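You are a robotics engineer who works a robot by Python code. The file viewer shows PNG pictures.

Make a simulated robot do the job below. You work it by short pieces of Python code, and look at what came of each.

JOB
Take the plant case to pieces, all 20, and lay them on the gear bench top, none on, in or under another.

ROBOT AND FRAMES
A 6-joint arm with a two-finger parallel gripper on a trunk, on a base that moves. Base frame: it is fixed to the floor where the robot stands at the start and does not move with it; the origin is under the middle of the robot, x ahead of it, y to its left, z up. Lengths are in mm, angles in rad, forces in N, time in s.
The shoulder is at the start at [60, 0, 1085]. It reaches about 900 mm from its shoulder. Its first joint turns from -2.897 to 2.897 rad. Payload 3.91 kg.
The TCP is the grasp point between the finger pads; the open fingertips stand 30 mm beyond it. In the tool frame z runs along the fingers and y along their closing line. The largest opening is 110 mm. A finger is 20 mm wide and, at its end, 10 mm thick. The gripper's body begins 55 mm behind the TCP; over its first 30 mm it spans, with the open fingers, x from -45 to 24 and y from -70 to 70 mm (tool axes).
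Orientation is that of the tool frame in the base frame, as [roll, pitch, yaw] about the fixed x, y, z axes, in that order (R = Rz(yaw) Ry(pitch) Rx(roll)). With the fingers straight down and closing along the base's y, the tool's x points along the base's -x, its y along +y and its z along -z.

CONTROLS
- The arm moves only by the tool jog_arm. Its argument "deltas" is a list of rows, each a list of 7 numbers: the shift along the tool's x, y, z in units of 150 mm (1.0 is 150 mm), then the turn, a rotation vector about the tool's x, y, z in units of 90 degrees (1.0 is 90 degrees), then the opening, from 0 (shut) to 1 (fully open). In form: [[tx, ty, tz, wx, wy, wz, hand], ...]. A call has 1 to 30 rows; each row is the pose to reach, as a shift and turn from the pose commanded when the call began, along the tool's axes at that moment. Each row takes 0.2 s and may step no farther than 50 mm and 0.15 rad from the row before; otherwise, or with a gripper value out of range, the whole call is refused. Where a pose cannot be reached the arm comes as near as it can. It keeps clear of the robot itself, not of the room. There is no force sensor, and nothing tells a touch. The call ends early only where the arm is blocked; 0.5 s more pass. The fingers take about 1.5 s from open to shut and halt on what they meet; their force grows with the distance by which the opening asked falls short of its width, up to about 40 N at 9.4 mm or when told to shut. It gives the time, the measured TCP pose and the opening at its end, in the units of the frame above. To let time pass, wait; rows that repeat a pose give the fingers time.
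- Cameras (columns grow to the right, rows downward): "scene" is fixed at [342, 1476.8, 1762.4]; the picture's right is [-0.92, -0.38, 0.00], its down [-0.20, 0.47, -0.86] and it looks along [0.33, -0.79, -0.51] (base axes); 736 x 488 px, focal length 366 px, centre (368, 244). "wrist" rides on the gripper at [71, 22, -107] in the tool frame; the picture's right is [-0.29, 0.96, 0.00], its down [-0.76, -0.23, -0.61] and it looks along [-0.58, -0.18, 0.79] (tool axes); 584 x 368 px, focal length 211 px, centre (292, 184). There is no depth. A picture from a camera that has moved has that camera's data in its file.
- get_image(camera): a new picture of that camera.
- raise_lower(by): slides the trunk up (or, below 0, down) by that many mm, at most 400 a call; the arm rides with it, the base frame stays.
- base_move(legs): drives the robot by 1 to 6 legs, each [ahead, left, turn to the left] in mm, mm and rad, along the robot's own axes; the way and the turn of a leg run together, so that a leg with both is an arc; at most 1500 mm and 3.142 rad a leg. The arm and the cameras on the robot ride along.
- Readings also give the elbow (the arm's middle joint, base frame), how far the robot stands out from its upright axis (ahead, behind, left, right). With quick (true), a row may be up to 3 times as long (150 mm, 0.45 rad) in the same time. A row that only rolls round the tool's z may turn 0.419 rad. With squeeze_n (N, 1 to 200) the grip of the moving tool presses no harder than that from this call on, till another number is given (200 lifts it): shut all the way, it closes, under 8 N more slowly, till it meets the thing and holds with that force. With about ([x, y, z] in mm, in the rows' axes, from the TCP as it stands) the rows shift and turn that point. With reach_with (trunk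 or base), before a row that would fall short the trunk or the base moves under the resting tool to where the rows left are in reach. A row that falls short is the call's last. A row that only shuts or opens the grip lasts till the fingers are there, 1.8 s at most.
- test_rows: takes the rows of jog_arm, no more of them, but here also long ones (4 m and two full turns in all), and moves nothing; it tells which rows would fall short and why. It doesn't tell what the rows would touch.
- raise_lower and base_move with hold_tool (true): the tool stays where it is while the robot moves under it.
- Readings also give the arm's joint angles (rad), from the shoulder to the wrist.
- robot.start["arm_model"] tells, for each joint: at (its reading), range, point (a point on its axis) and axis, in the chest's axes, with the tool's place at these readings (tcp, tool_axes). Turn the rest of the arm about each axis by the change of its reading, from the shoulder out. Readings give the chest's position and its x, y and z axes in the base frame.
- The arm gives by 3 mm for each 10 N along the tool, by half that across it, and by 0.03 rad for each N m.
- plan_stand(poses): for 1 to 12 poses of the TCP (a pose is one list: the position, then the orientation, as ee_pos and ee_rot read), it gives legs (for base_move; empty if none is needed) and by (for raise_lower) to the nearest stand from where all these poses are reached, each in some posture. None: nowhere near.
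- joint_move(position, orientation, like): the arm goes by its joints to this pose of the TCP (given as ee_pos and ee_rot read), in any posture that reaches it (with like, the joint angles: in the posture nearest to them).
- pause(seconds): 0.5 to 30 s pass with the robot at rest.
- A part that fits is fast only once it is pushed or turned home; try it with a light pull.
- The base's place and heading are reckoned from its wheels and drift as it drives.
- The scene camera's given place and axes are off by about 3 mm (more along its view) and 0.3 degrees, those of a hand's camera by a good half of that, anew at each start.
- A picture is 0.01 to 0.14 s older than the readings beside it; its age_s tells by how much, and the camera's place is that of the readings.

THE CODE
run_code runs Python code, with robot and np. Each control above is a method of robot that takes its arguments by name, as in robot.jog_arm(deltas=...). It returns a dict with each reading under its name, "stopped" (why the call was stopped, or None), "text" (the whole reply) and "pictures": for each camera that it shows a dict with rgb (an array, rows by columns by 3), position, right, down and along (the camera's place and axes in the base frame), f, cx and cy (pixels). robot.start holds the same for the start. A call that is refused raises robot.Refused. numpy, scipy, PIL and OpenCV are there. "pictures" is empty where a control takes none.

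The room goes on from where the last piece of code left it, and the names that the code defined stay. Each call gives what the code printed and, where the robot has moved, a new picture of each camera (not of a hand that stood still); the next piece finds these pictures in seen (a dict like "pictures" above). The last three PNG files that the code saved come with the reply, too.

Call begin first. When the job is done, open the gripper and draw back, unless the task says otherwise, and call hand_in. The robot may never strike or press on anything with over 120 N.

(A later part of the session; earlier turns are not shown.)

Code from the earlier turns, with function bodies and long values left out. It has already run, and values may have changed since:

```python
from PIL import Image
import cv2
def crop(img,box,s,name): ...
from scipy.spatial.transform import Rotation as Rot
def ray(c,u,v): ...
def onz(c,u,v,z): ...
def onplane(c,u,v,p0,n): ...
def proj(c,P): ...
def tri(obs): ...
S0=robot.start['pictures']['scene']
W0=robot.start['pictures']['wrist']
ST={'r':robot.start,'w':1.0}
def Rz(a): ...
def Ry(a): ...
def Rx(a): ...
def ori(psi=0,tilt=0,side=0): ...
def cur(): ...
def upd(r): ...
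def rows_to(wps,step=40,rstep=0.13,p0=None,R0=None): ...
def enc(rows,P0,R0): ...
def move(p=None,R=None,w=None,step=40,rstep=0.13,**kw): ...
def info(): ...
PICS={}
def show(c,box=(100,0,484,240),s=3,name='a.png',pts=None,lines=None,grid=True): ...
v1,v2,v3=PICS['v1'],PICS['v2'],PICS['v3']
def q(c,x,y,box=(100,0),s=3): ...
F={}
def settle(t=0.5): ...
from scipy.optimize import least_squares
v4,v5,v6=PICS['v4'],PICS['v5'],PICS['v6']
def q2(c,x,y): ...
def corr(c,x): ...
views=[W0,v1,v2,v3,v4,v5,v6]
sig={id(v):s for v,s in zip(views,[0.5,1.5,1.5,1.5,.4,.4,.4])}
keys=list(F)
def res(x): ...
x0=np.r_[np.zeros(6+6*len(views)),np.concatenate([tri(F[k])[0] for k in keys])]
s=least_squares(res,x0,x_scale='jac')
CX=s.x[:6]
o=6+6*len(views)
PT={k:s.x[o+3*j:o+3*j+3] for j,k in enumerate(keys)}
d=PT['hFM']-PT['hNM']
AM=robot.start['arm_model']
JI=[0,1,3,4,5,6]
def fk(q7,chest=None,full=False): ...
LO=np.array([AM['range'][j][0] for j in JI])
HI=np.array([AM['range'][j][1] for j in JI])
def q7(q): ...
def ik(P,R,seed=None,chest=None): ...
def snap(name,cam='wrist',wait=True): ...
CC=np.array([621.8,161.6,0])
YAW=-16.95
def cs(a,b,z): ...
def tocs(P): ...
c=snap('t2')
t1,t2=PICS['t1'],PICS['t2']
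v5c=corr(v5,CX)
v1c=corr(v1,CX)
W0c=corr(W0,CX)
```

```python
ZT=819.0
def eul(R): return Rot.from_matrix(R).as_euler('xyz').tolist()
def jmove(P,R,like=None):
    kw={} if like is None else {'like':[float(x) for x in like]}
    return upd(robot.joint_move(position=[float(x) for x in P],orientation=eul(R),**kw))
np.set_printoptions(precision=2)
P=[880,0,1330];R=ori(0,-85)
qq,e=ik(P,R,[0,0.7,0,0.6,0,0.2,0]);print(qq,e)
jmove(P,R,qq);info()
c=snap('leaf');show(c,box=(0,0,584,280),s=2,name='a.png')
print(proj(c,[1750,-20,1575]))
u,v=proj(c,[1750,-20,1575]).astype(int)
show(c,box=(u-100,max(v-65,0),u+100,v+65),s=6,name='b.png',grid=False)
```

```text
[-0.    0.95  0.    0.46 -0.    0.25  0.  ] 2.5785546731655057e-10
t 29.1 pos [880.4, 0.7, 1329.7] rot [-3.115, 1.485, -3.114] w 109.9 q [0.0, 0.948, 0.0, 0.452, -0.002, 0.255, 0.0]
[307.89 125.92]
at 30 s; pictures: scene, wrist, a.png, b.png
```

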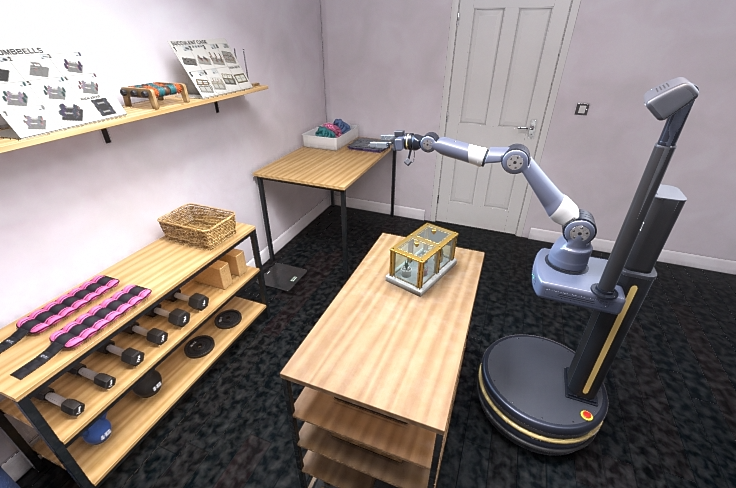

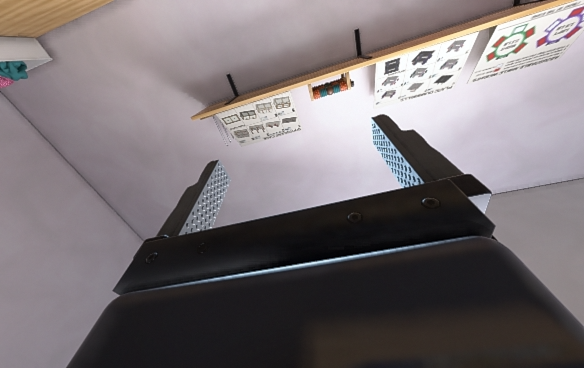

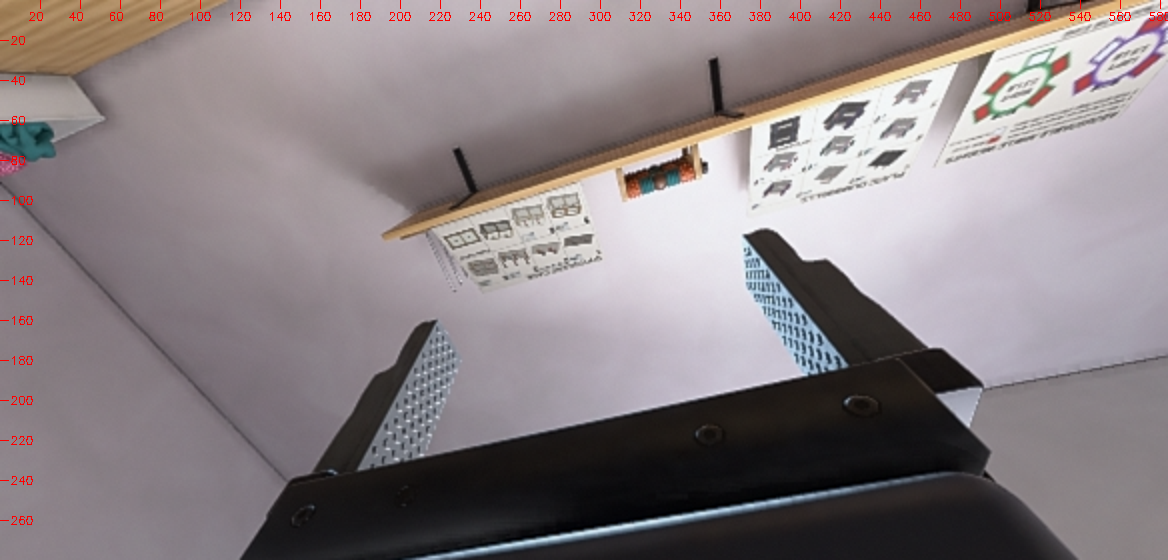

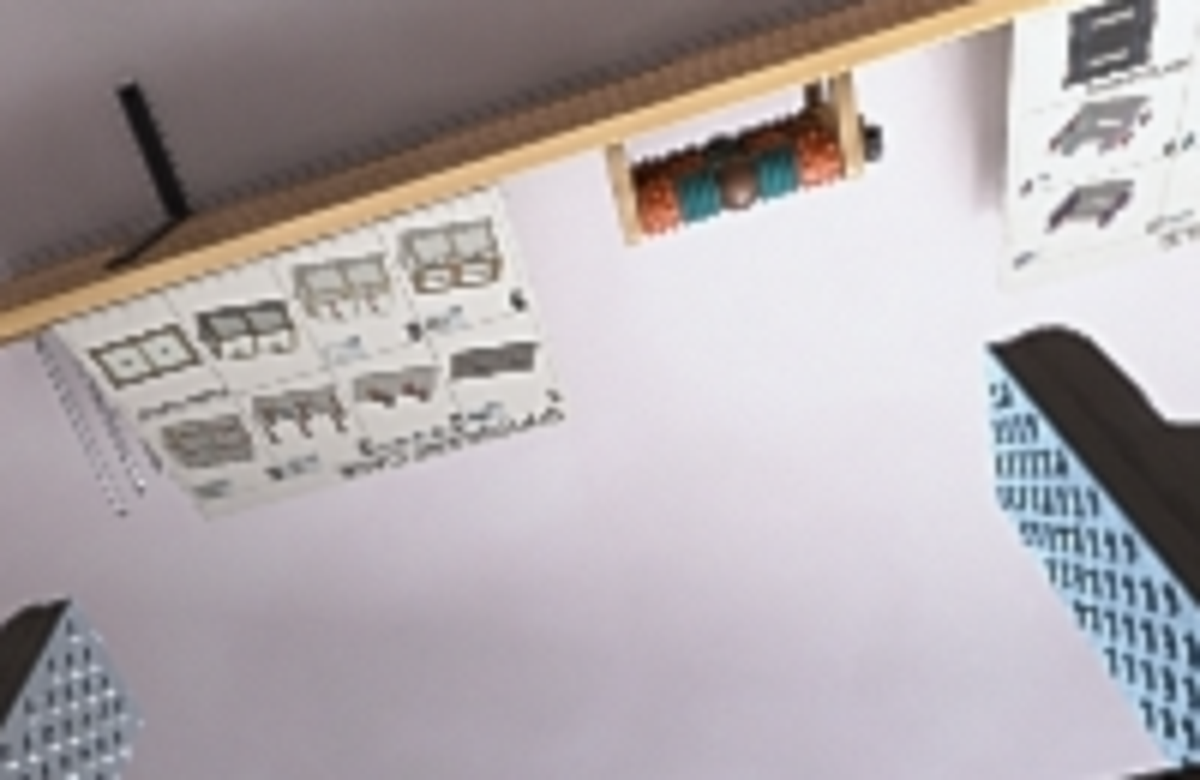

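```python
P=[470,0,1200];R=ori(0,0)
qq,e=ik(P,R,[0,0.3,0,1.3,0,1.5,0]);jmove(P,R,qq);info()
r=upd(robot.base_move(legs=[[0,332,0],[42,0,0]]));print(r['text'])
r=upd(robot.raise_lower(by=45));print(r['text'])
move(cs(-30,0,1110),ori(0,0));c=snap('w1');info()
def casewire():
    L=[[cs(a,b,979) for a,b in[(-79,-147),(-79,147),(79,147),(79,-147),(-79,-147)]],[cs(a,b,840) for a,b in[(-87.5,-155.5),(-87.5,155.5),(87.5,155.5),(87.5,-155.5),(-87.5,-155.5)]]]
    return L
def holes(z=979.7): return [cs(a,b,z) for a in(-68,68) for b in(-136,0,136)]
show(c,pts=holes()+[cs(0,-68,1001.4),cs(0,68,1001.4)],lines=casewire())
```

```text
t 32.5 pos [469.2, -0.2, 1200.3] rot [-3.139, 0.002, -3.137] w 109.9 q [0.0, 0.286, 0.0, 1.304, -0.003, 1.55, -0.002]
time_s: 35.5
ee_pos: [512.0, 328.9, 1200.2]
ee_rot: [-3.139, 0.002, -3.139]
width: 109.9
joint angles: [-0.002, 0.288, 0.0, 1.306, -0.003, 1.548, -0.002]
elbow: [174.3, 330.8, 1442.1]
trunk travel left (down, up): [-525.0, 65.0]
robot x, y, heading: [44.7, 332.5, -0.003]
stands out: [516.0, 296.0, 296.0, 296.0]
chest position: [43.0, 331.7, 1085.3]
chest axes: [[1.0, -0.0023, -0.0006], [0.0023, 1.0, -0.0004], [0.0006, 0.0004, 1.0]]
time_s: 36.7
ee_pos: [512.2, 329.3, 1245.7]
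ee_rot: [-3.139, 0.002, -3.139]
width: 109.9
joint angles: [-0.002, 0.288, 0.0, 1.302, -0.003, 1.552, -0.002]
elbow: [175.2, 329.8, 1488.2]
trunk travel left (down, up): [-570.0, 20.0]
robot x, y, heading: [44.8, 332.5, -0.003]
stands out: [516.0, 296.0, 296.0, 296.0]
chest position: [41.5, 330.3, 1128.8]
chest axes: [[1.0, -0.0023, -0.0005], [0.0023, 1.0, -0.0005], [0.0005, 0.0005, 1.0]]
t 39.3 pos [591.7, 170.8, 1109.7] rot [-3.139, 0.001, 3.141] w 109.9 q [0.312, 0.66, 0.0, 1.185, -0.003, 1.295, -0.314]
at 39 s; pictures: scene, wrist, a.png
```

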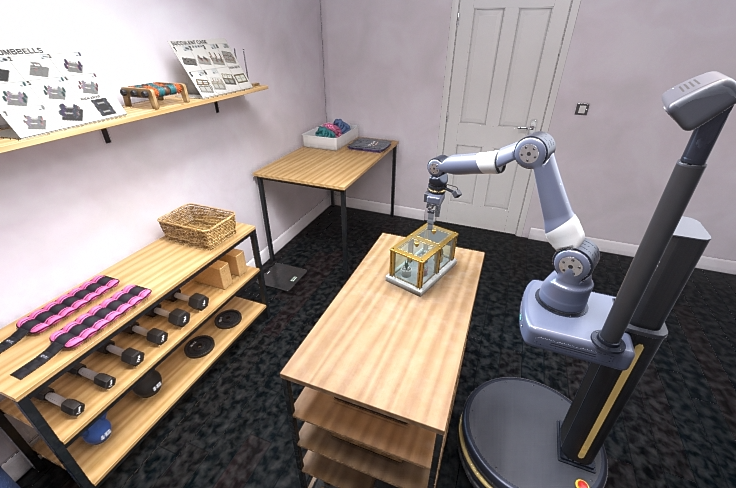

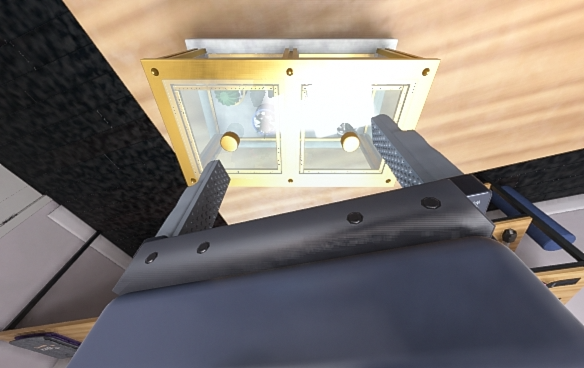

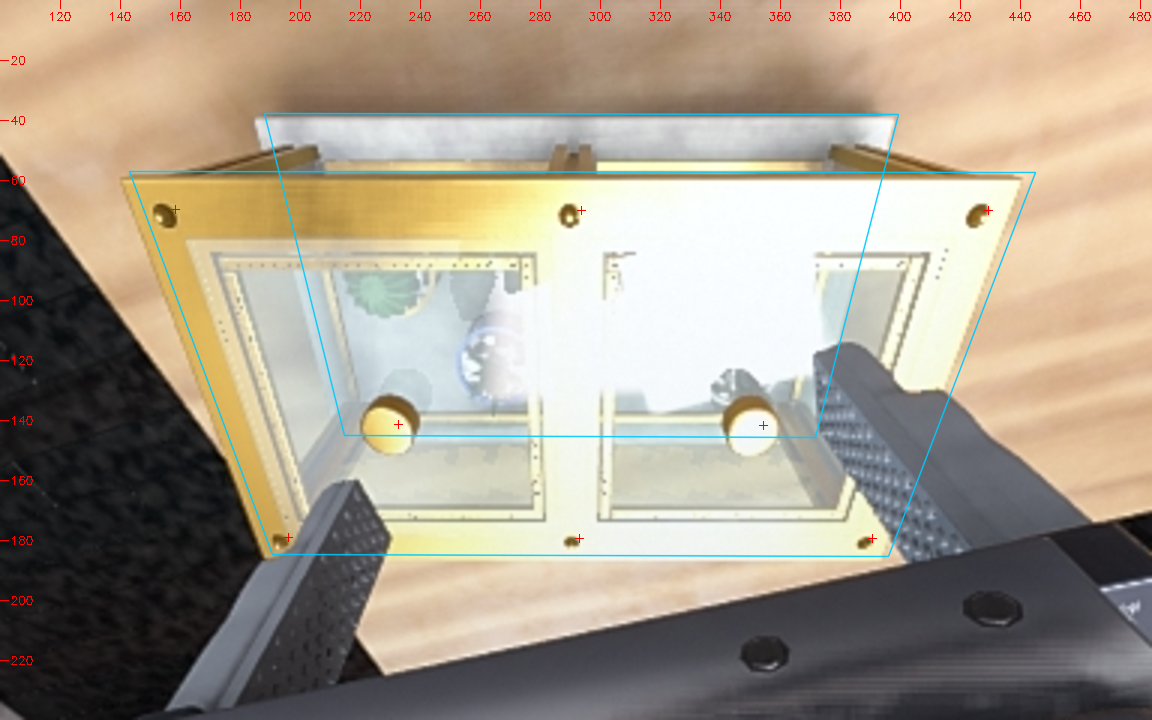

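```python
def fitcase(obs,apply=True):
    global CC,YAW
    def f(x): return np.concatenate([proj(c,np.array([x[0],x[1],0])+Rz(x[2])@np.array(L,float))-[u,v] for L,(c,u,v) in obs])
    s=least_squares(f,[CC[0],CC[1],YAW]);print('fit',s.x,'shift',s.x-[CC[0],CC[1],YAW],'res',s.fun)
    if apply: CC=np.array([s.x[0],s.x[1],0]);YAW=s.x[2]
c=PICS['w1']
fitcase([((-68,-136,979.7),q(c,164,215)),((-68,0,979.7),q(c,569,215)),((-68,136,979.7),q(c,978,216)),((68,-136,979.7),q(c,280,541)),((68,0,979.7),q(c,572,542)),((68,136,979.7),q(c,864,543))])
for uv in [(186,241),(212,254),(540,254),(545,521),(604,254),(930,254),(847,521),(122,179),(1022,179)]: print(uv,tocs(onz(*q(c,*uv),980)))
print(tocs(onz(*q(c,255,117),840)),tocs(onz(*q(c,891,117),840)))
def goto(p,R=None,w=None,tol=0.7,**kw):
    r=move(p,R,w,**kw)
    for i in range(2):
        settle(0.5)
        if np.linalg.norm(cur()[0]-p)>tol or (R is not None and np.linalg.norm(Rot.from_matrix(cur()[1].T@R).as_rotvec())>0.006): r=move(p,R)
        else: break
    return r
goto(cs(0,68,1060),ori(YAW,0),50);c=snap('k1');info()
show(c,box=(150,40,430,230),s=4,pts=holes()+[cs(0,68,1001.4)])
```

```text
fit [622.39 157.57 -16.91] shift [ 0.59 -4.03  0.04] res [ 0.72  0.01  0.32  0.14 -0.92 -0.06  0.32 -0.41 -0.14 -0.51 -0.34 -0.6 ]
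(186, 241) [ -60.05 -132.14  980.  ]
(212, 254) [ -55.92 -124.64  980.  ]
(540, 254) [-56.04 -10.47 980.  ]
(545, 521) [ 56.76 -12.08 980.  ]
(604, 254) [-56.06  11.76 980.  ]
(930, 254) [-56.18 124.73 980.  ]
(847, 521) [ 56.36 125.4  980.  ]
(122, 179) [ -78.56 -146.09  980.  ]
(1022, 179) [-78.76 146.86 980.  ]
[ -87.71 -156.7   840.  ] [-87.85 156.24 840.  ]
t 42.5 pos [643.6, 224.1, 1060.7] rot [-3.141, -0.002, 2.845] w 50.5 q [0.192, 0.808, 0.0, 1.087, 0.002, 1.248, 0.101]
at 43 s; pictures: scene, wrist, a.png
```

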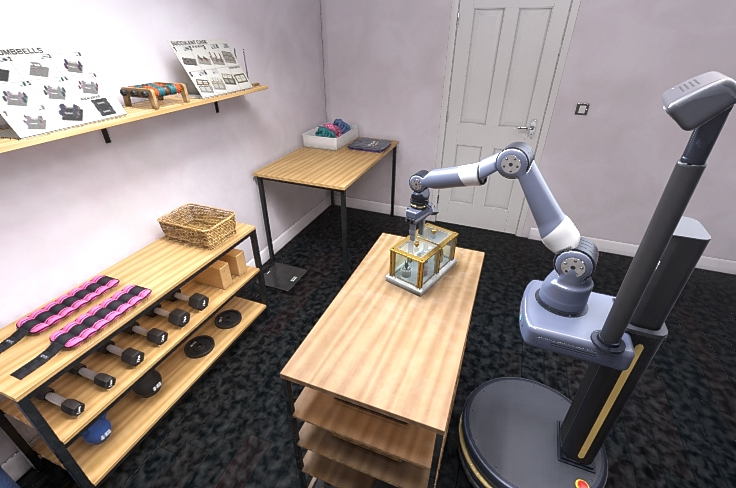

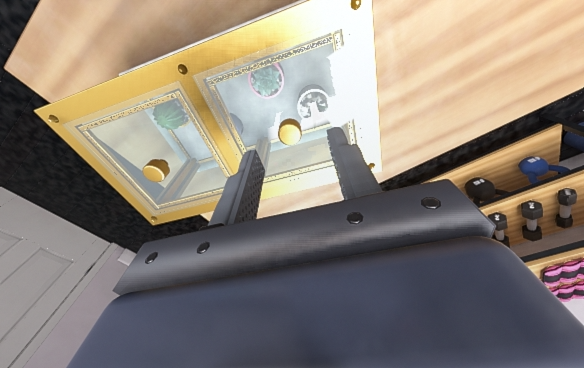

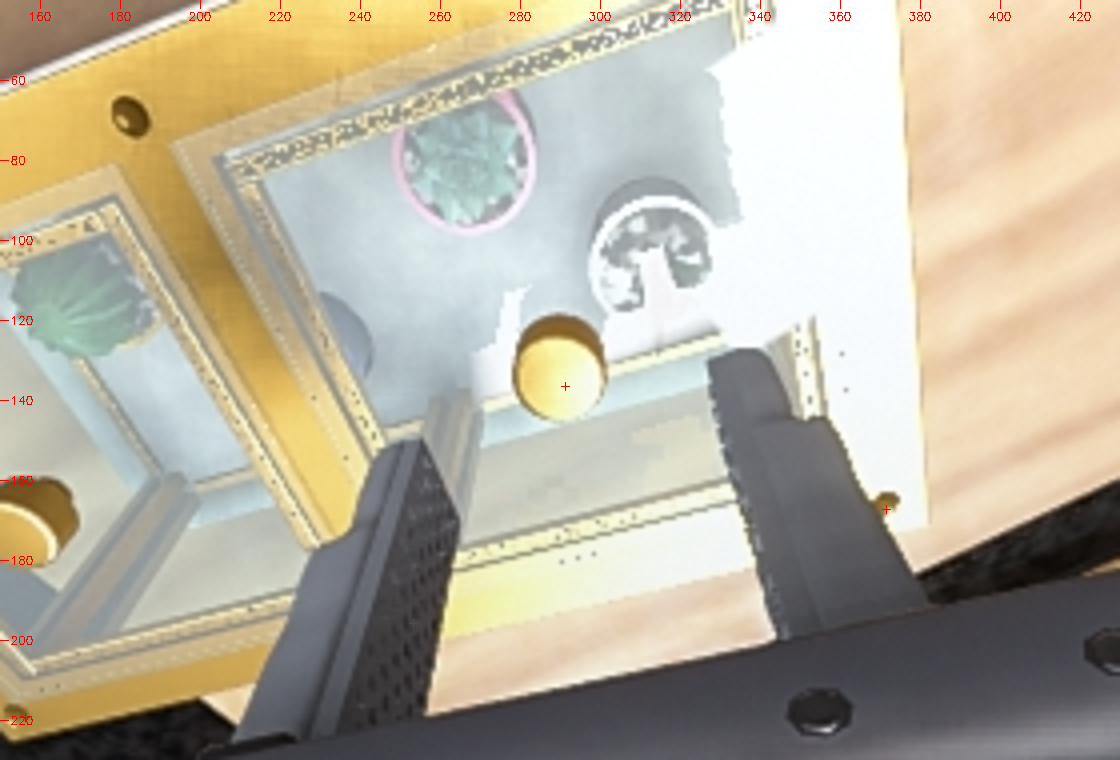

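```python
def blob(c,uv,r=14):
    u,v=int(uv[0]),int(uv[1]);g=c['rgb'][v-r:v+r,u-r:u+r].astype(float)
    return g
ref=PICS['k1']
def shift(c,ref,box=(160,45,260,125)):
    a=cv2.cvtColor(ref['rgb'],cv2.COLOR_RGB2GRAY)[box[1]:box[3],box[0]:box[2]].astype(np.float32);b=cv2.cvtColor(c['rgb'],cv2.COLOR_RGB2GRAY)[box[1]:box[3],box[0]:box[2]].astype(np.float32)
    W=np.eye(2,3,dtype=np.float32);cv2.findTransformECC(a,b,W,cv2.MOTION_TRANSLATION);return W[:,2]
w=ST['w']
for i in range(5):
    upd(robot.jog_arm(deltas=[[0,0,-0.1,0,0,0,w],[0,0,0,0,0,0,w],[0,0,0,0,0,0,w]]))
    a=np.array(ST['r']['ee_pos']);c=snap('tmp')
    print(a,ST['r']['ee_pos'],ST['r']['ee_rot'],c['position'],shift(c,ref),proj(c,cs(-68,0,979.7)),ST['r']['chest position'])
```

```text
[ 643.4  223.2 1061.3] [643.1, 223.2, 1061.5] [-3.141, -0.002, 2.845] [ 579.73  265.24 1169.54] [ 0.92 -0.51] [185.59  69.92] [42.2, 331.2, 1128.6]
[ 643.2  223.7 1061.8] [644.4, 224.0, 1061.8] [-3.141, -0.002, 2.845] [ 579.73  266.04 1169.64] [ 0.95 -0.31] [185.12  70.93] [42.2, 331.2, 1128.6]
[ 643.7  223.7 1062.6] [643.6, 223.7, 1063.0] [-3.141, -0.002, 2.845] [ 578.73  263.94 1169.64] [ 1.65 -0.43] [187.99  70.62] [42.2, 331.2, 1128.6]
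[ 642.5  222.6 1061.1] [642.5, 222.6, 1061.4] [-3.141, -0.002, 2.845] [ 578.83  263.94 1167.84] [ 0.82 -0.17] [186.81  70.93] [42.2, 331.2, 1128.6]
[ 642.6  222.5 1061.6] [643.2, 222.6, 1062.1] [-3.141, -0.002, 2.845] [ 579.33  264.54 1168.94] [ 1.09 -0.33] [186.38  70.47] [42.2, 331.2, 1128.6]
at 49 s; pictures: scene, wrist
```

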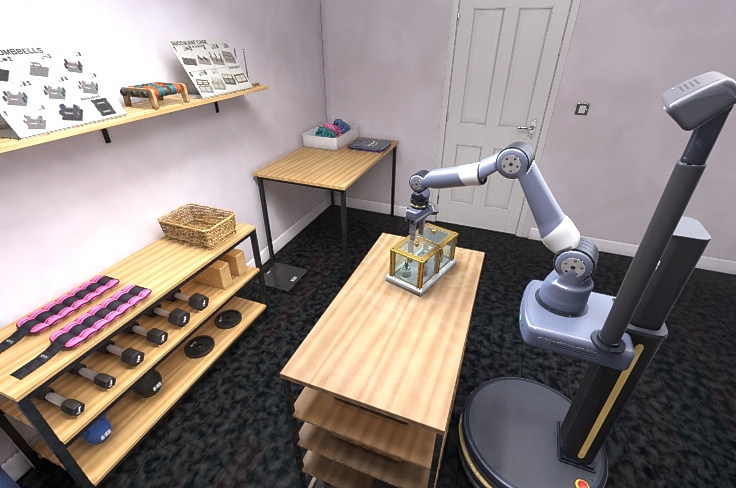

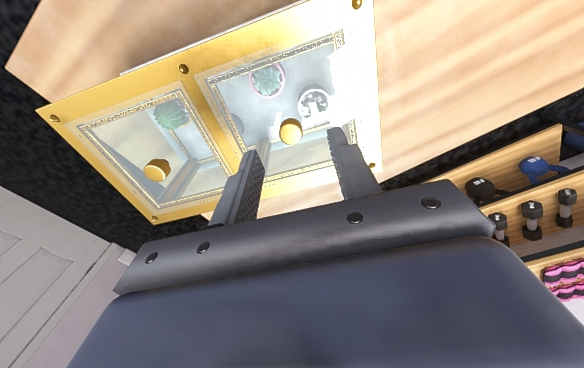

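```python
def meas():
    r=ST['r']; return np.array(r['ee_pos'],float),Rot.from_euler('xyz',r['ee_rot']).as_matrix()
ST['cmd']=meas()
def cur(): return ST['cmd'][0].copy(),ST['cmd'][1].copy()
def blend(g=0.5):
    P,R=cur();Pm,Rm=meas()
    ST['cmd']=(P+g*(Pm-P),R@Rot.from_rotvec(g*Rot.from_matrix(R.T@Rm).as_rotvec()).as_matrix())
def err():
    P,R=cur();Pm,Rm=meas();return Pm-P,np.degrees(Rot.from_matrix(Rm@R.T).as_rotvec())
def send(rows,**kw):
    while rows:
        k=len(rows) if len(rows)<=30 else min(30,(len(rows)+1)//2)
        ch=rows[:k];rows=rows[k:]
        r=upd(robot.jog_arm(deltas=enc(ch,*cur()),**kw))
        ST['w']=ch[-1][2]
        if r.get('stopped'):
            ST['cmd']=meas();raise RuntimeError('stopped: '+r['text'])
        ST['cmd']=(np.array(ch[-1][0],float),ch[-1][1])
        if np.linalg.norm(err()[0])>12: 
            print('LARGE ERR',err(),r['text']);raise RuntimeError('large error')
    return r
def move(p=None,R=None,w=None,step=40,rstep=0.13,**kw):
    P0,R0=cur()
    if p is None: p=P0
    if R is None: R=R0
    ww=ST['w'] if w is None else float(np.clip(w/110,0,1))
    return send(rows_to([(p,R,ww)],step,rstep),**kw)
def path(wps,step=40,rstep=0.13,**kw):
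    return send(rows_to([(p,R,ST['w']) for p,R in wps],step,rstep),**kw)
def goto(p,R=None,w=None,**kw):
    move(p,R,w,**kw);settle(0.5);blend(0.6);move(p,R);settle(0.5);blend(0.35)
def jmove(P,R,like=None):
    kw={} if like is None else {'like':[float(x) for x in like]}
    r=upd(robot.joint_move(position=[float(x) for x in P],orientation=eul(R),**kw));settle(0.5);ST['cmd']=meas();return r
Rt0=Rot.from_euler('xyz',robot.start['ee_rot']).as_matrix()
MR0=Rt0.T@np.c_[W0['right'],W0['down'],W0['along']];u_,s_,vt_=np.linalg.svd(MR0);MR0=u_@vt_
MP0=np.array([71.,22,-107])
MOUNT=[MP0+MR0@CX[:3],MR0@Rot.from_rotvec(CX[3:]).as_matrix()]
def setcam(c,tcp=None,mount=None):
    P,R=c['tcp'] if tcp is None else tcp;mp,mr=MOUNT if mount is None else mount
    d=dict(c);d['position']=P+R@mp;d['right'],d['down'],d['along']=(R@mr).T;return d
def snap(name,cam='wrist',wait=False,usemeas=False):
    if wait: settle(0.5)
    c=dict(robot.get_image(camera=cam)['pictures'][cam]);c['tcp']=meas() if usemeas else cur();c['w']=ST['r']['width']
    if cam=='wrist': c=setcam(c)
    PICS[name]=c;return c
poses=[((0,0,1070),0),((-20,10,1130),10),((0,50,1075),-50),((0,90,1090),-105),((0,-90,1090),70),((0,-50,1070),40),((10,0,1150),-17)]
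CAL=[]
move(w=110)
for i,(L,psi) in enumerate(poses):
    goto(cs(*L),ori(psi,0));c=snap('c%d'%i);CAL.append(c);print(err())
def sheet(cs_,name,cols=2,box=(0,0,584,250),s=1.3,**kw):
    ims=[]
    for c in cs_:
        show(c,box=box,s=s,name='/tmp/t.png',**kw);ims.append(np.array(Image.open('/tmp/t.png')))
    while len(ims)%cols: ims.append(ims[0]*0)
    Image.fromarray(np.vstack([np.hstack(ims[i:i+cols]) for i in range(0,len(ims),cols)])).save(name)
sheet(CAL,'a.png',pts=holes(),grid=False)
```

```text
(array([-0.25, -0.96,  0.45]), array([ 0.02, -0.19,  0.02]))
(array([-0.69,  0.35,  0.07]), array([-0.13, -0.06, -0.07]))
(array([-0.93, -0.2 ,  0.13]), array([ 0.07, -0.02,  0.19]))
(array([-0.11, -0.25,  0.13]), array([ 0.1 ,  0.23, -0.07]))
(array([-0.2 ,  0.22,  0.19]), array([-0.02, -0.17,  0.11]))
(array([ 0.29, -0.02, -0.52]), array([-0.03, -0.17, -0.09]))
(array([ 0.22, -0.43, -0.07]), array([-0.02,  0.01, -0.11]))
at 75 s; pictures: scene, wrist, t.png, a.png
```

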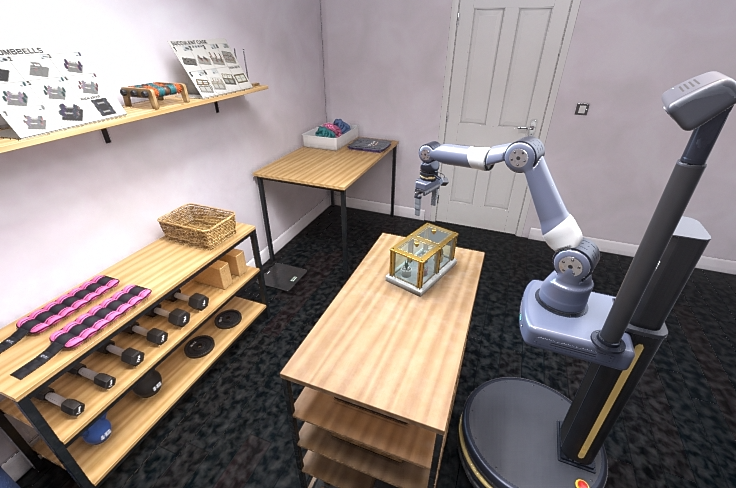

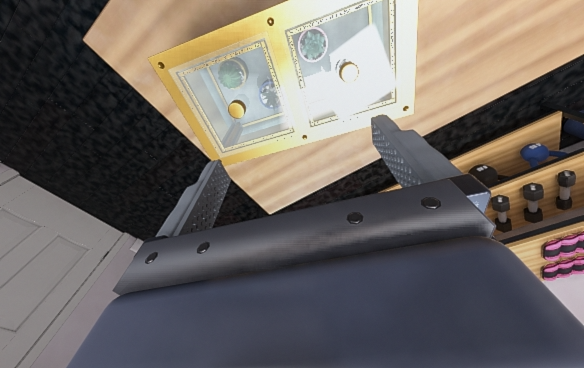

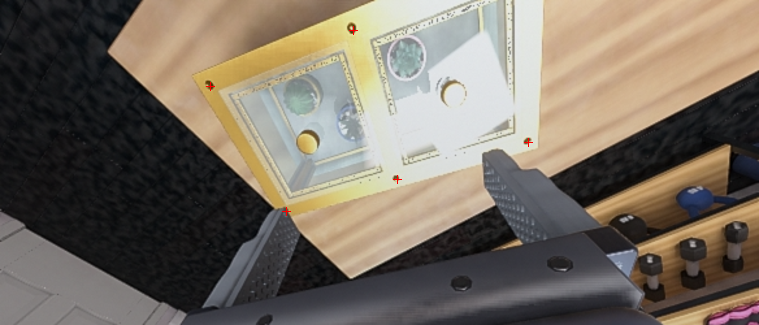

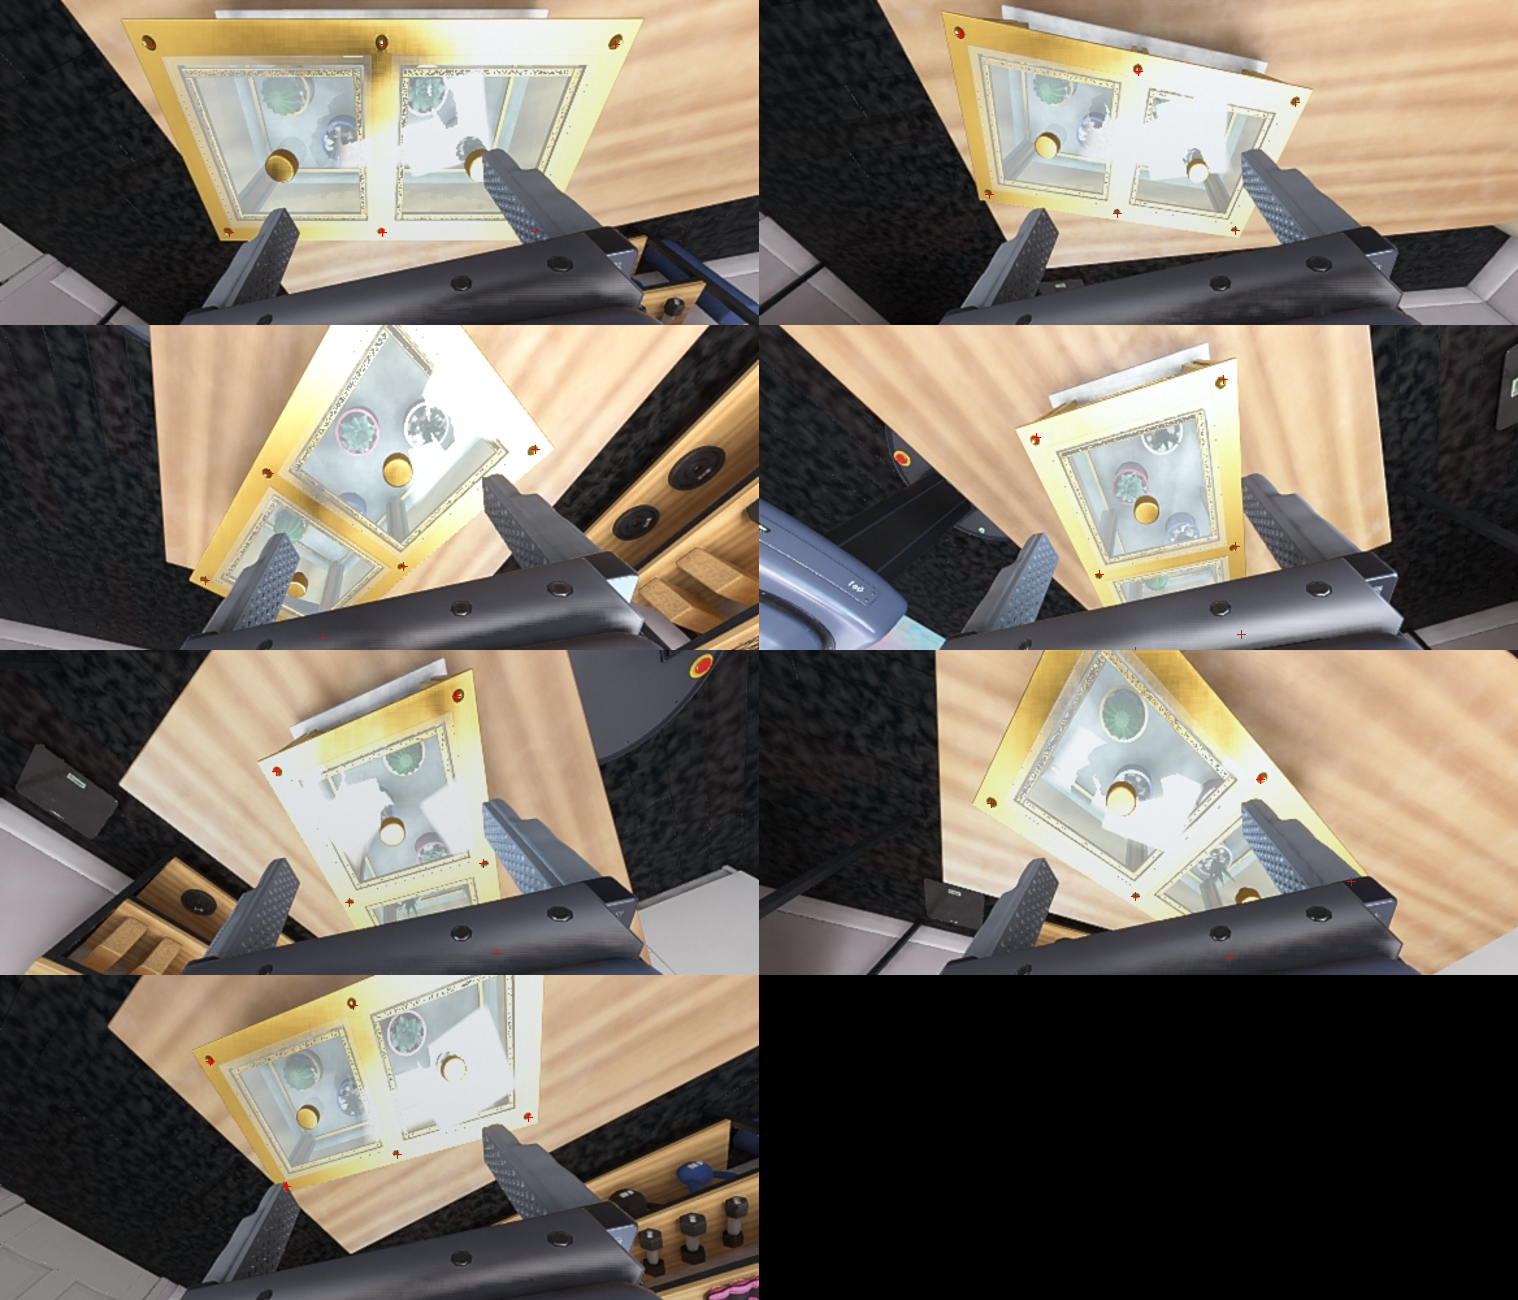

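```python
def findhole(c,uv,r=10):
    u,v=int(uv[0]),int(uv[1])
    if u<r or v<r or u>584-r or v>250: return None
    g=c['rgb'][v-r:v+r,u-r:u+r,:2].astype(np.float32).mean(2)
    g=cv2.resize(g,None,fx=6,fy=6,interpolation=cv2.INTER_CUBIC)
    bg=np.median(g);mn=g[24:-24,24:-24].min()
    m=(g<bg-0.35*(bg-mn)).astype(np.uint8)
    cn,_=cv2.findContours(m,cv2.RETR_EXTERNAL,cv2.CHAIN_APPROX_NONE)
    best=None
    for k in cn:
        h=cv2.convexHull(k);M=cv2.moments(h)
        if M['m00']<150 or k.min()<=0 or k.max()>=12*r-1: continue
        p=np.array([M['m10'],M['m01']])/M['m00']
        if best is None or M['m00']>best[0]: best=(M['m00'],p)
    if best is None: return None
    return np.array([u-r,v-r])+(best[1]+.5)/6
HL=[(a,b) for a in(-1,1) for b in(-2,0,2)]
OBS=[]
for i,c in enumerate(CAL):
    for L,P in zip(HL,holes()):
        uv=proj(c,P);d=findhole(c,uv)
        if d is not None and np.linalg.norm(d-uv)<4.5: OBS.append((i,L,d))
print(len(OBS))
def res(x):
    out=[x[:3]/1.5,x[3:6]/0.003];m=(MOUNT[0]+x[:3],MOUNT[1]@Rot.from_rotvec(x[3:6]).as_matrix())
    cams=[]
    for i,c in enumerate(CAL):
        e=x[12+6*i:18+6*i];out+=[e[:3]/.4,e[3:]/.002]
        cams.append(setcam(c,(c['tcp'][0]+e[:3],c['tcp'][1]@Rot.from_rotvec(e[3:]).as_matrix()),m))
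    for i,L,d in OBS: out.append((proj(cams[i],x[6:9]+Rz(x[9])@[L[0]*x[10],L[1]*x[11],0])-d)/.3)
    return np.concatenate(out)
s=least_squares(res,np.r_[np.zeros(6),CC[:2],979.7,YAW,68,68,np.zeros(6*len(CAL))],x_scale='jac',loss='soft_l1')
cov=np.linalg.inv(s.jac.T@s.jac)
print(s.cost,s.x[:3],s.x[3:6]*1000,s.x[6:12],'sd',np.sqrt(np.diag(cov))[:12])
print(s.x[12:].reshape(-1,6)*[1,1,1,1000,1000,1000])
sol=s.x
```

```text
30
6.681694566250126 [-0.46  0.26 -0.  ] [-0.75 -2.14 -1.76] [620.9  157.23 982.27 -16.9   67.2   67.25] sd [0.73 0.6  1.5  0.   0.   0.   0.3  0.28 1.82 0.19 0.32 0.3 ]
[[-0.19  0.12 -0.13  0.3   0.05 -0.1 ]
 [ 0.05  0.09 -0.05 -0.01 -0.15 -0.32]
 [-0.22 -0.02  0.31  0.73  0.43 -1.16]
 [ 0.11 -0.12 -0.04 -0.41 -0.06  0.54]
 [-0.03  0.12 -0.04 -0.1   0.08 -0.11]
 [ 0.18 -0.21 -0.21  0.66  0.06  0.23]
 [ 0.08  0.    0.24  0.02 -0.34  0.82]]
at 75 s; pictures: none, as the robot has not moved
```

```python
MOUNT=[MOUNT[0]+sol[:3],MOUNT[1]@Rot.from_rotvec(sol[3:6]).as_matrix()]
CC=np.array([sol[6],sol[7],0]);YAW=sol[9];ZF=sol[8];PP=67.2
def holes(z=None): return [cs(a*PP,b*PP,ZF if z is None else z) for a,b in HL]
def fingers(c,w=None):
    P,R=c['tcp'];w=c['w'] if w is None else w;L=[]
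    for s in(-1,1):
        L.append([P+R@np.array(p) for p in[(10,s*w/2,-20),(10,s*w/2,30),(-10,s*w/2,30),(-10,s*w/2,-20)]])
        L.append([P+R@np.array(p) for p in[(10,s*w/2,30),(10,s*(w/2+10),30),(10,s*(w/2+10),10)]])
    return L
c=setcam(CAL[1]);show(c,box=(170,90,430,220),s=5,lines=fingers(c),name='a.png')
goto(cs(0,PP,1060),ori(YAW,0),40);c=snap('k1');show(c,box=(200,90,390,220),s=6,lines=fingers(c),pts=holes()+[cs(0,PP,1003.5)],name='b.png');print(c['w'])
```

```text
40.3
at 78 s; pictures: scene, wrist, a.png, b.png
```

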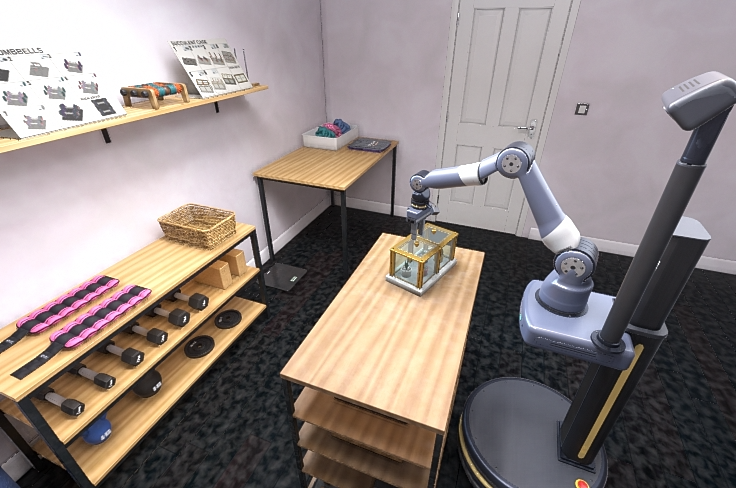

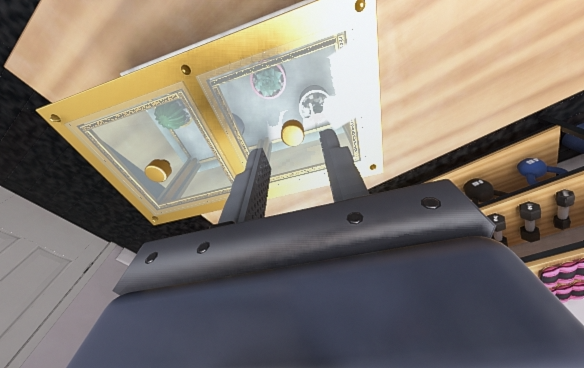

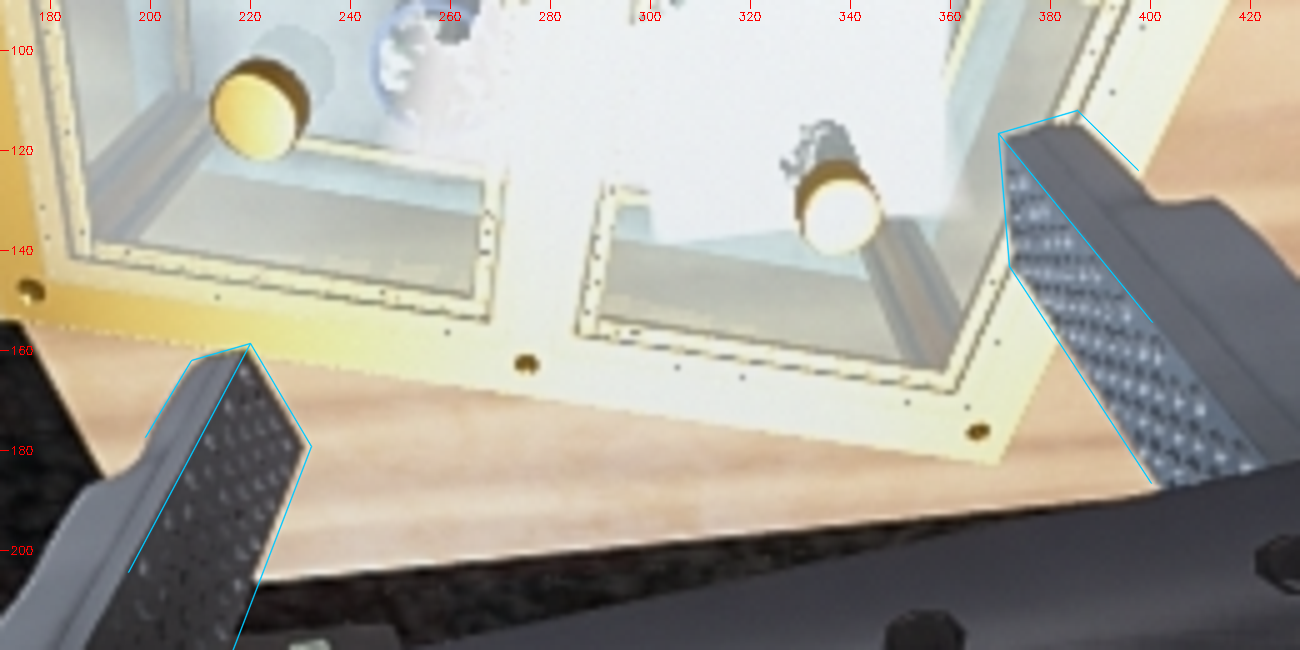

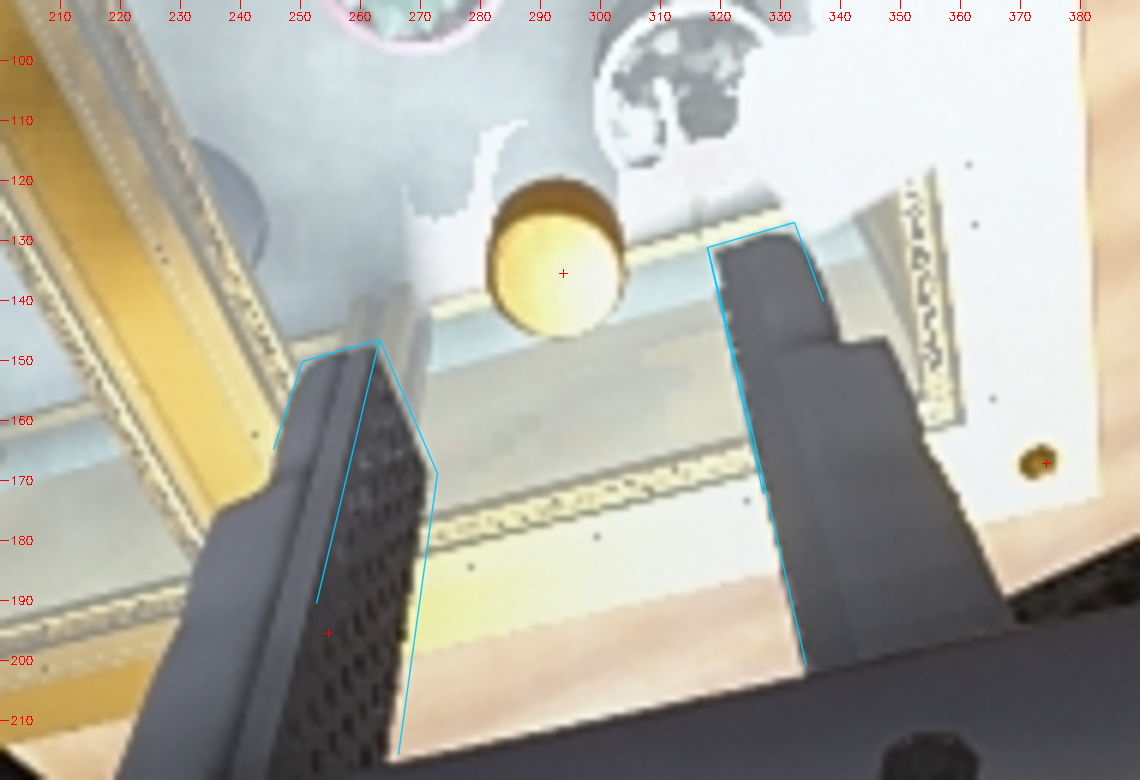

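```python
def grip(w=0,sq=None,n=1):
    kw={} if sq is None else {'squeeze_n':sq}
    ww=float(np.clip(w/110,0,1))
    r=upd(robot.jog_arm(deltas=[[0,0,0,0,0,0,ww]]*n,**kw));ST['w']=ww;settle(0.5);return ST['r']['width']
def up(d,step=10,**kw):
    P,R=cur();return move(P+[0,0,d],R,step=step,**kw)
move(cs(0,PP-0.5,1019.5),step=12);settle();print(err())
print(grip(0,25),err())
c=snap('g0');show(c,name='a.png')
up(6,3);settle();print(err(),ST['r']['width'])
up(10,5);settle();print(err(),ST['r']['width'])
c=snap('g1');show(c,name='b.png',pts=holes())
```

```text
(array([0.41, 0.65, 1.9 ]), array([0.  , 0.08, 0.17]))
18.7 (array([ 0.71, -0.35,  2.1 ]), array([ 0.2 , -0.1 ,  0.22]))
(array([ 0.51, -0.15, -0.1 ]), array([ 0.2 , -0.1 ,  0.22])) 18.7
(array([ 1.41, -0.15,  1.7 ]), array([ 0.2 , -0.1 ,  0.22])) 18.7
at 83 s; pictures: scene, wrist, a.png, b.png
```

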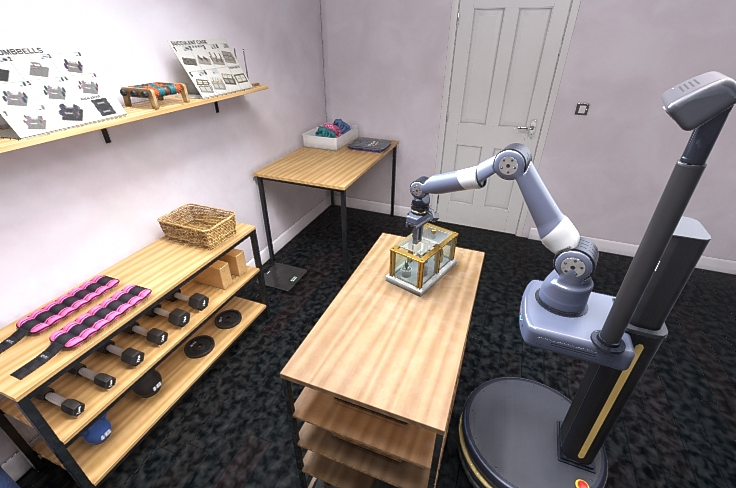

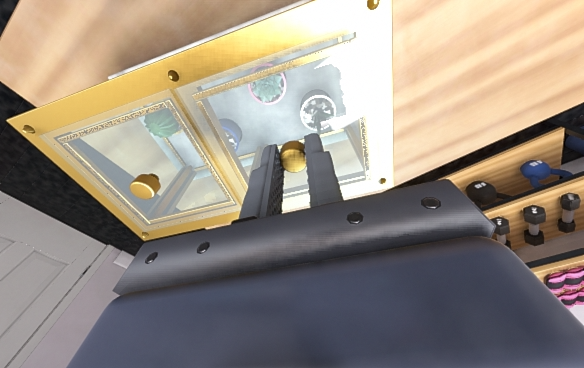

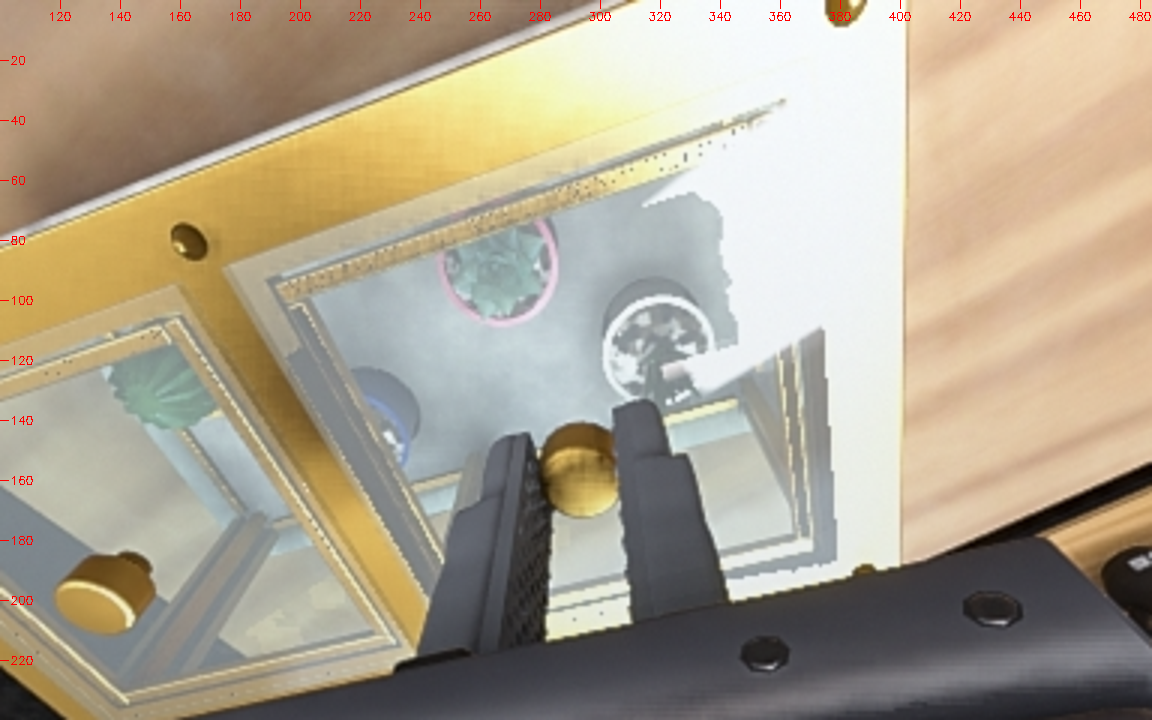

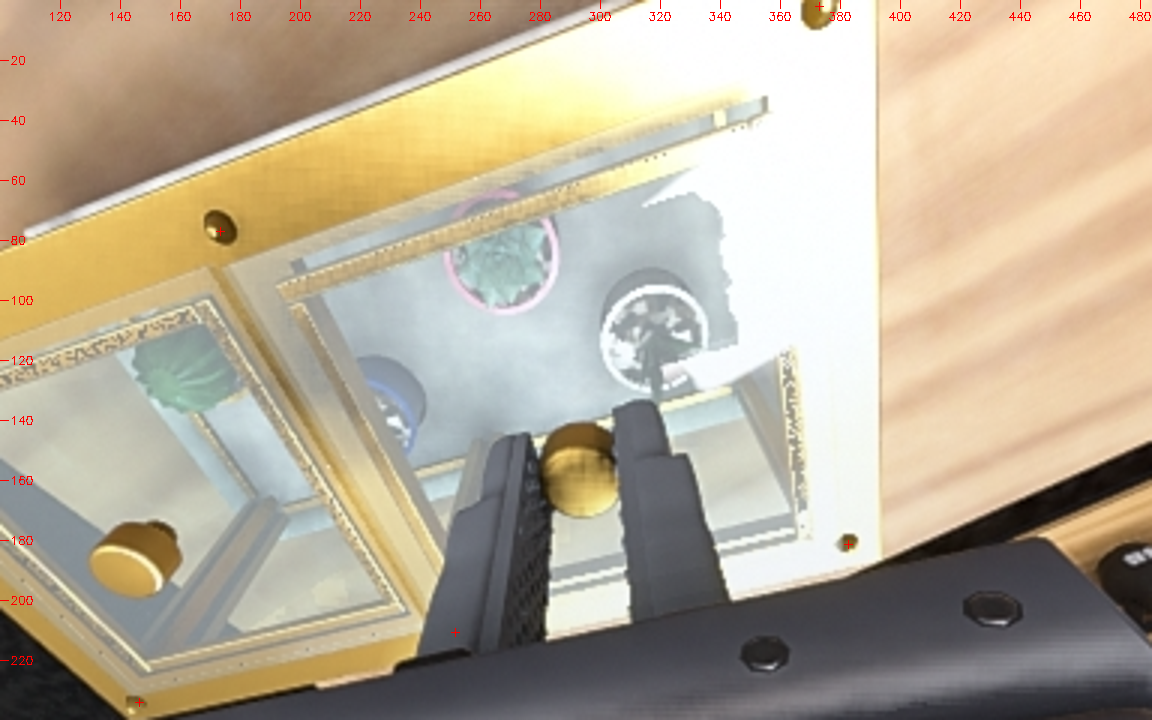

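```python
def touch(zmin,dz=1.5,thr=1.8,d=np.array([0,0,-1.]),verbose=True):
    settle();base=[-(err()[0]@d)];out=[]
    while True:
        P,R=cur()
        if P[2]-dz<zmin: print('no contact down to',P[2]);break
        move(P+d*dz);settle();e=-(err()[0]@d);out.append((round(cur()[0][2],1),round(e,1)))
        b=np.median(base)
        if e-b>thr:
            break
        base.append(e)
    if verbose: print(np.median(base),out)
    return cur()[0][2]+(e-np.median(base))
up(40,20)
path([(np.array([520,440,1075]),ori(0,0)),(np.array([470,455,1000]),ori(0,0))],step=30)
goto(np.array([470,455,885.]),ori(0,0),step=25)
c=snap('p0');show(c,name='a.png')
move([470,455,872],step=6)
zc=touch(856);print(zc)
```

```text
0.6000000000000227 [(np.float64(870.5), np.float64(0.5)), (np.float64(869.0), np.float64(-0.0)), (np.float64(867.5), np.float64(0.8)), (np.float64(866.0), np.float64(1.1)), (np.float64(864.5), np.float64(0.6)), (np.float64(863.0), np.float64(1.3)), (np.float64(861.5), np.float64(2.7))]
863.6
at 100 s; pictures: scene, wrist, a.png
```

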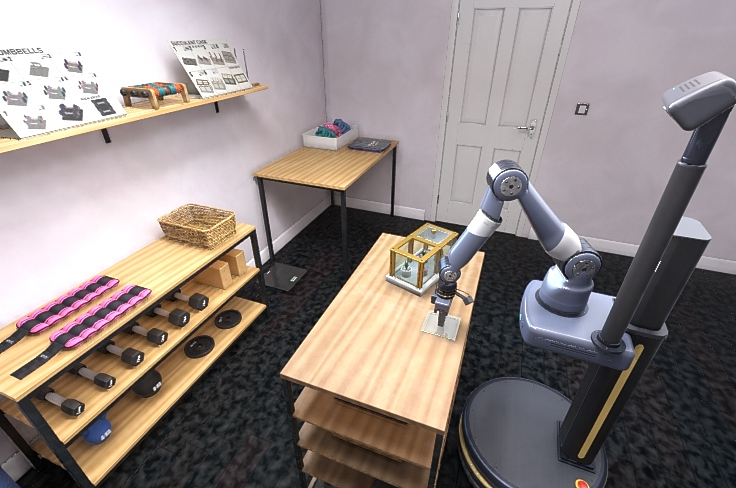

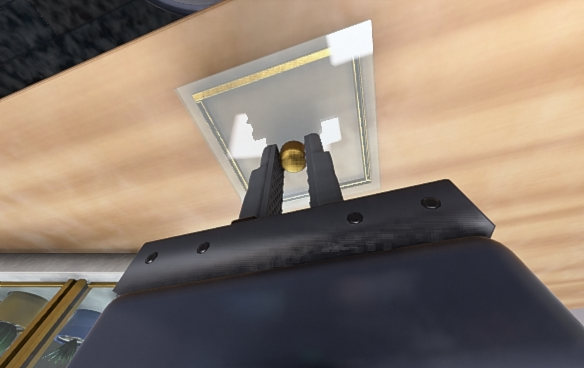

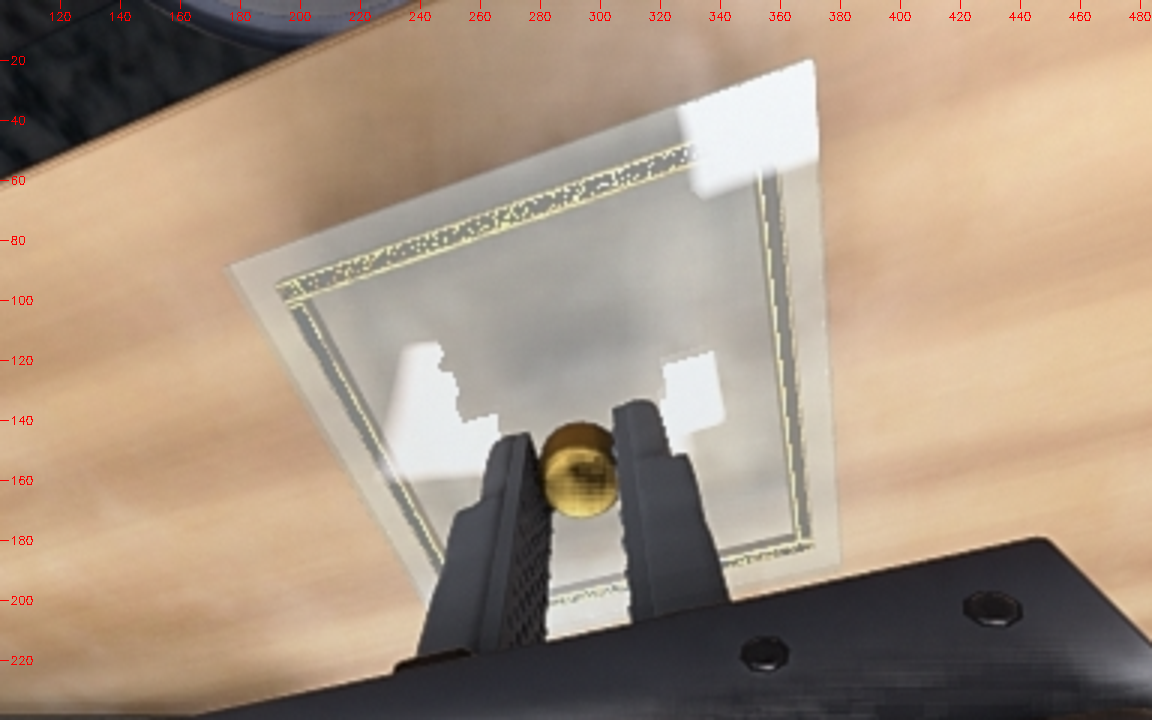

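```python
move([470,455,863]);grip(45);up(60,20);up(140,40)
c=snap('p1');
path([(cs(0,-PP,1075),ori(YAW,0))]);goto(cs(0,-PP,1055),ori(YAW,0),40)
c=snap('k2');show(c,box=(200,90,390,220),s=5,lines=fingers(c),pts=holes()+[cs(0,-PP,1003.5)],name='b.png')
```

```text
at 109 s; pictures: scene, wrist, b.png
```

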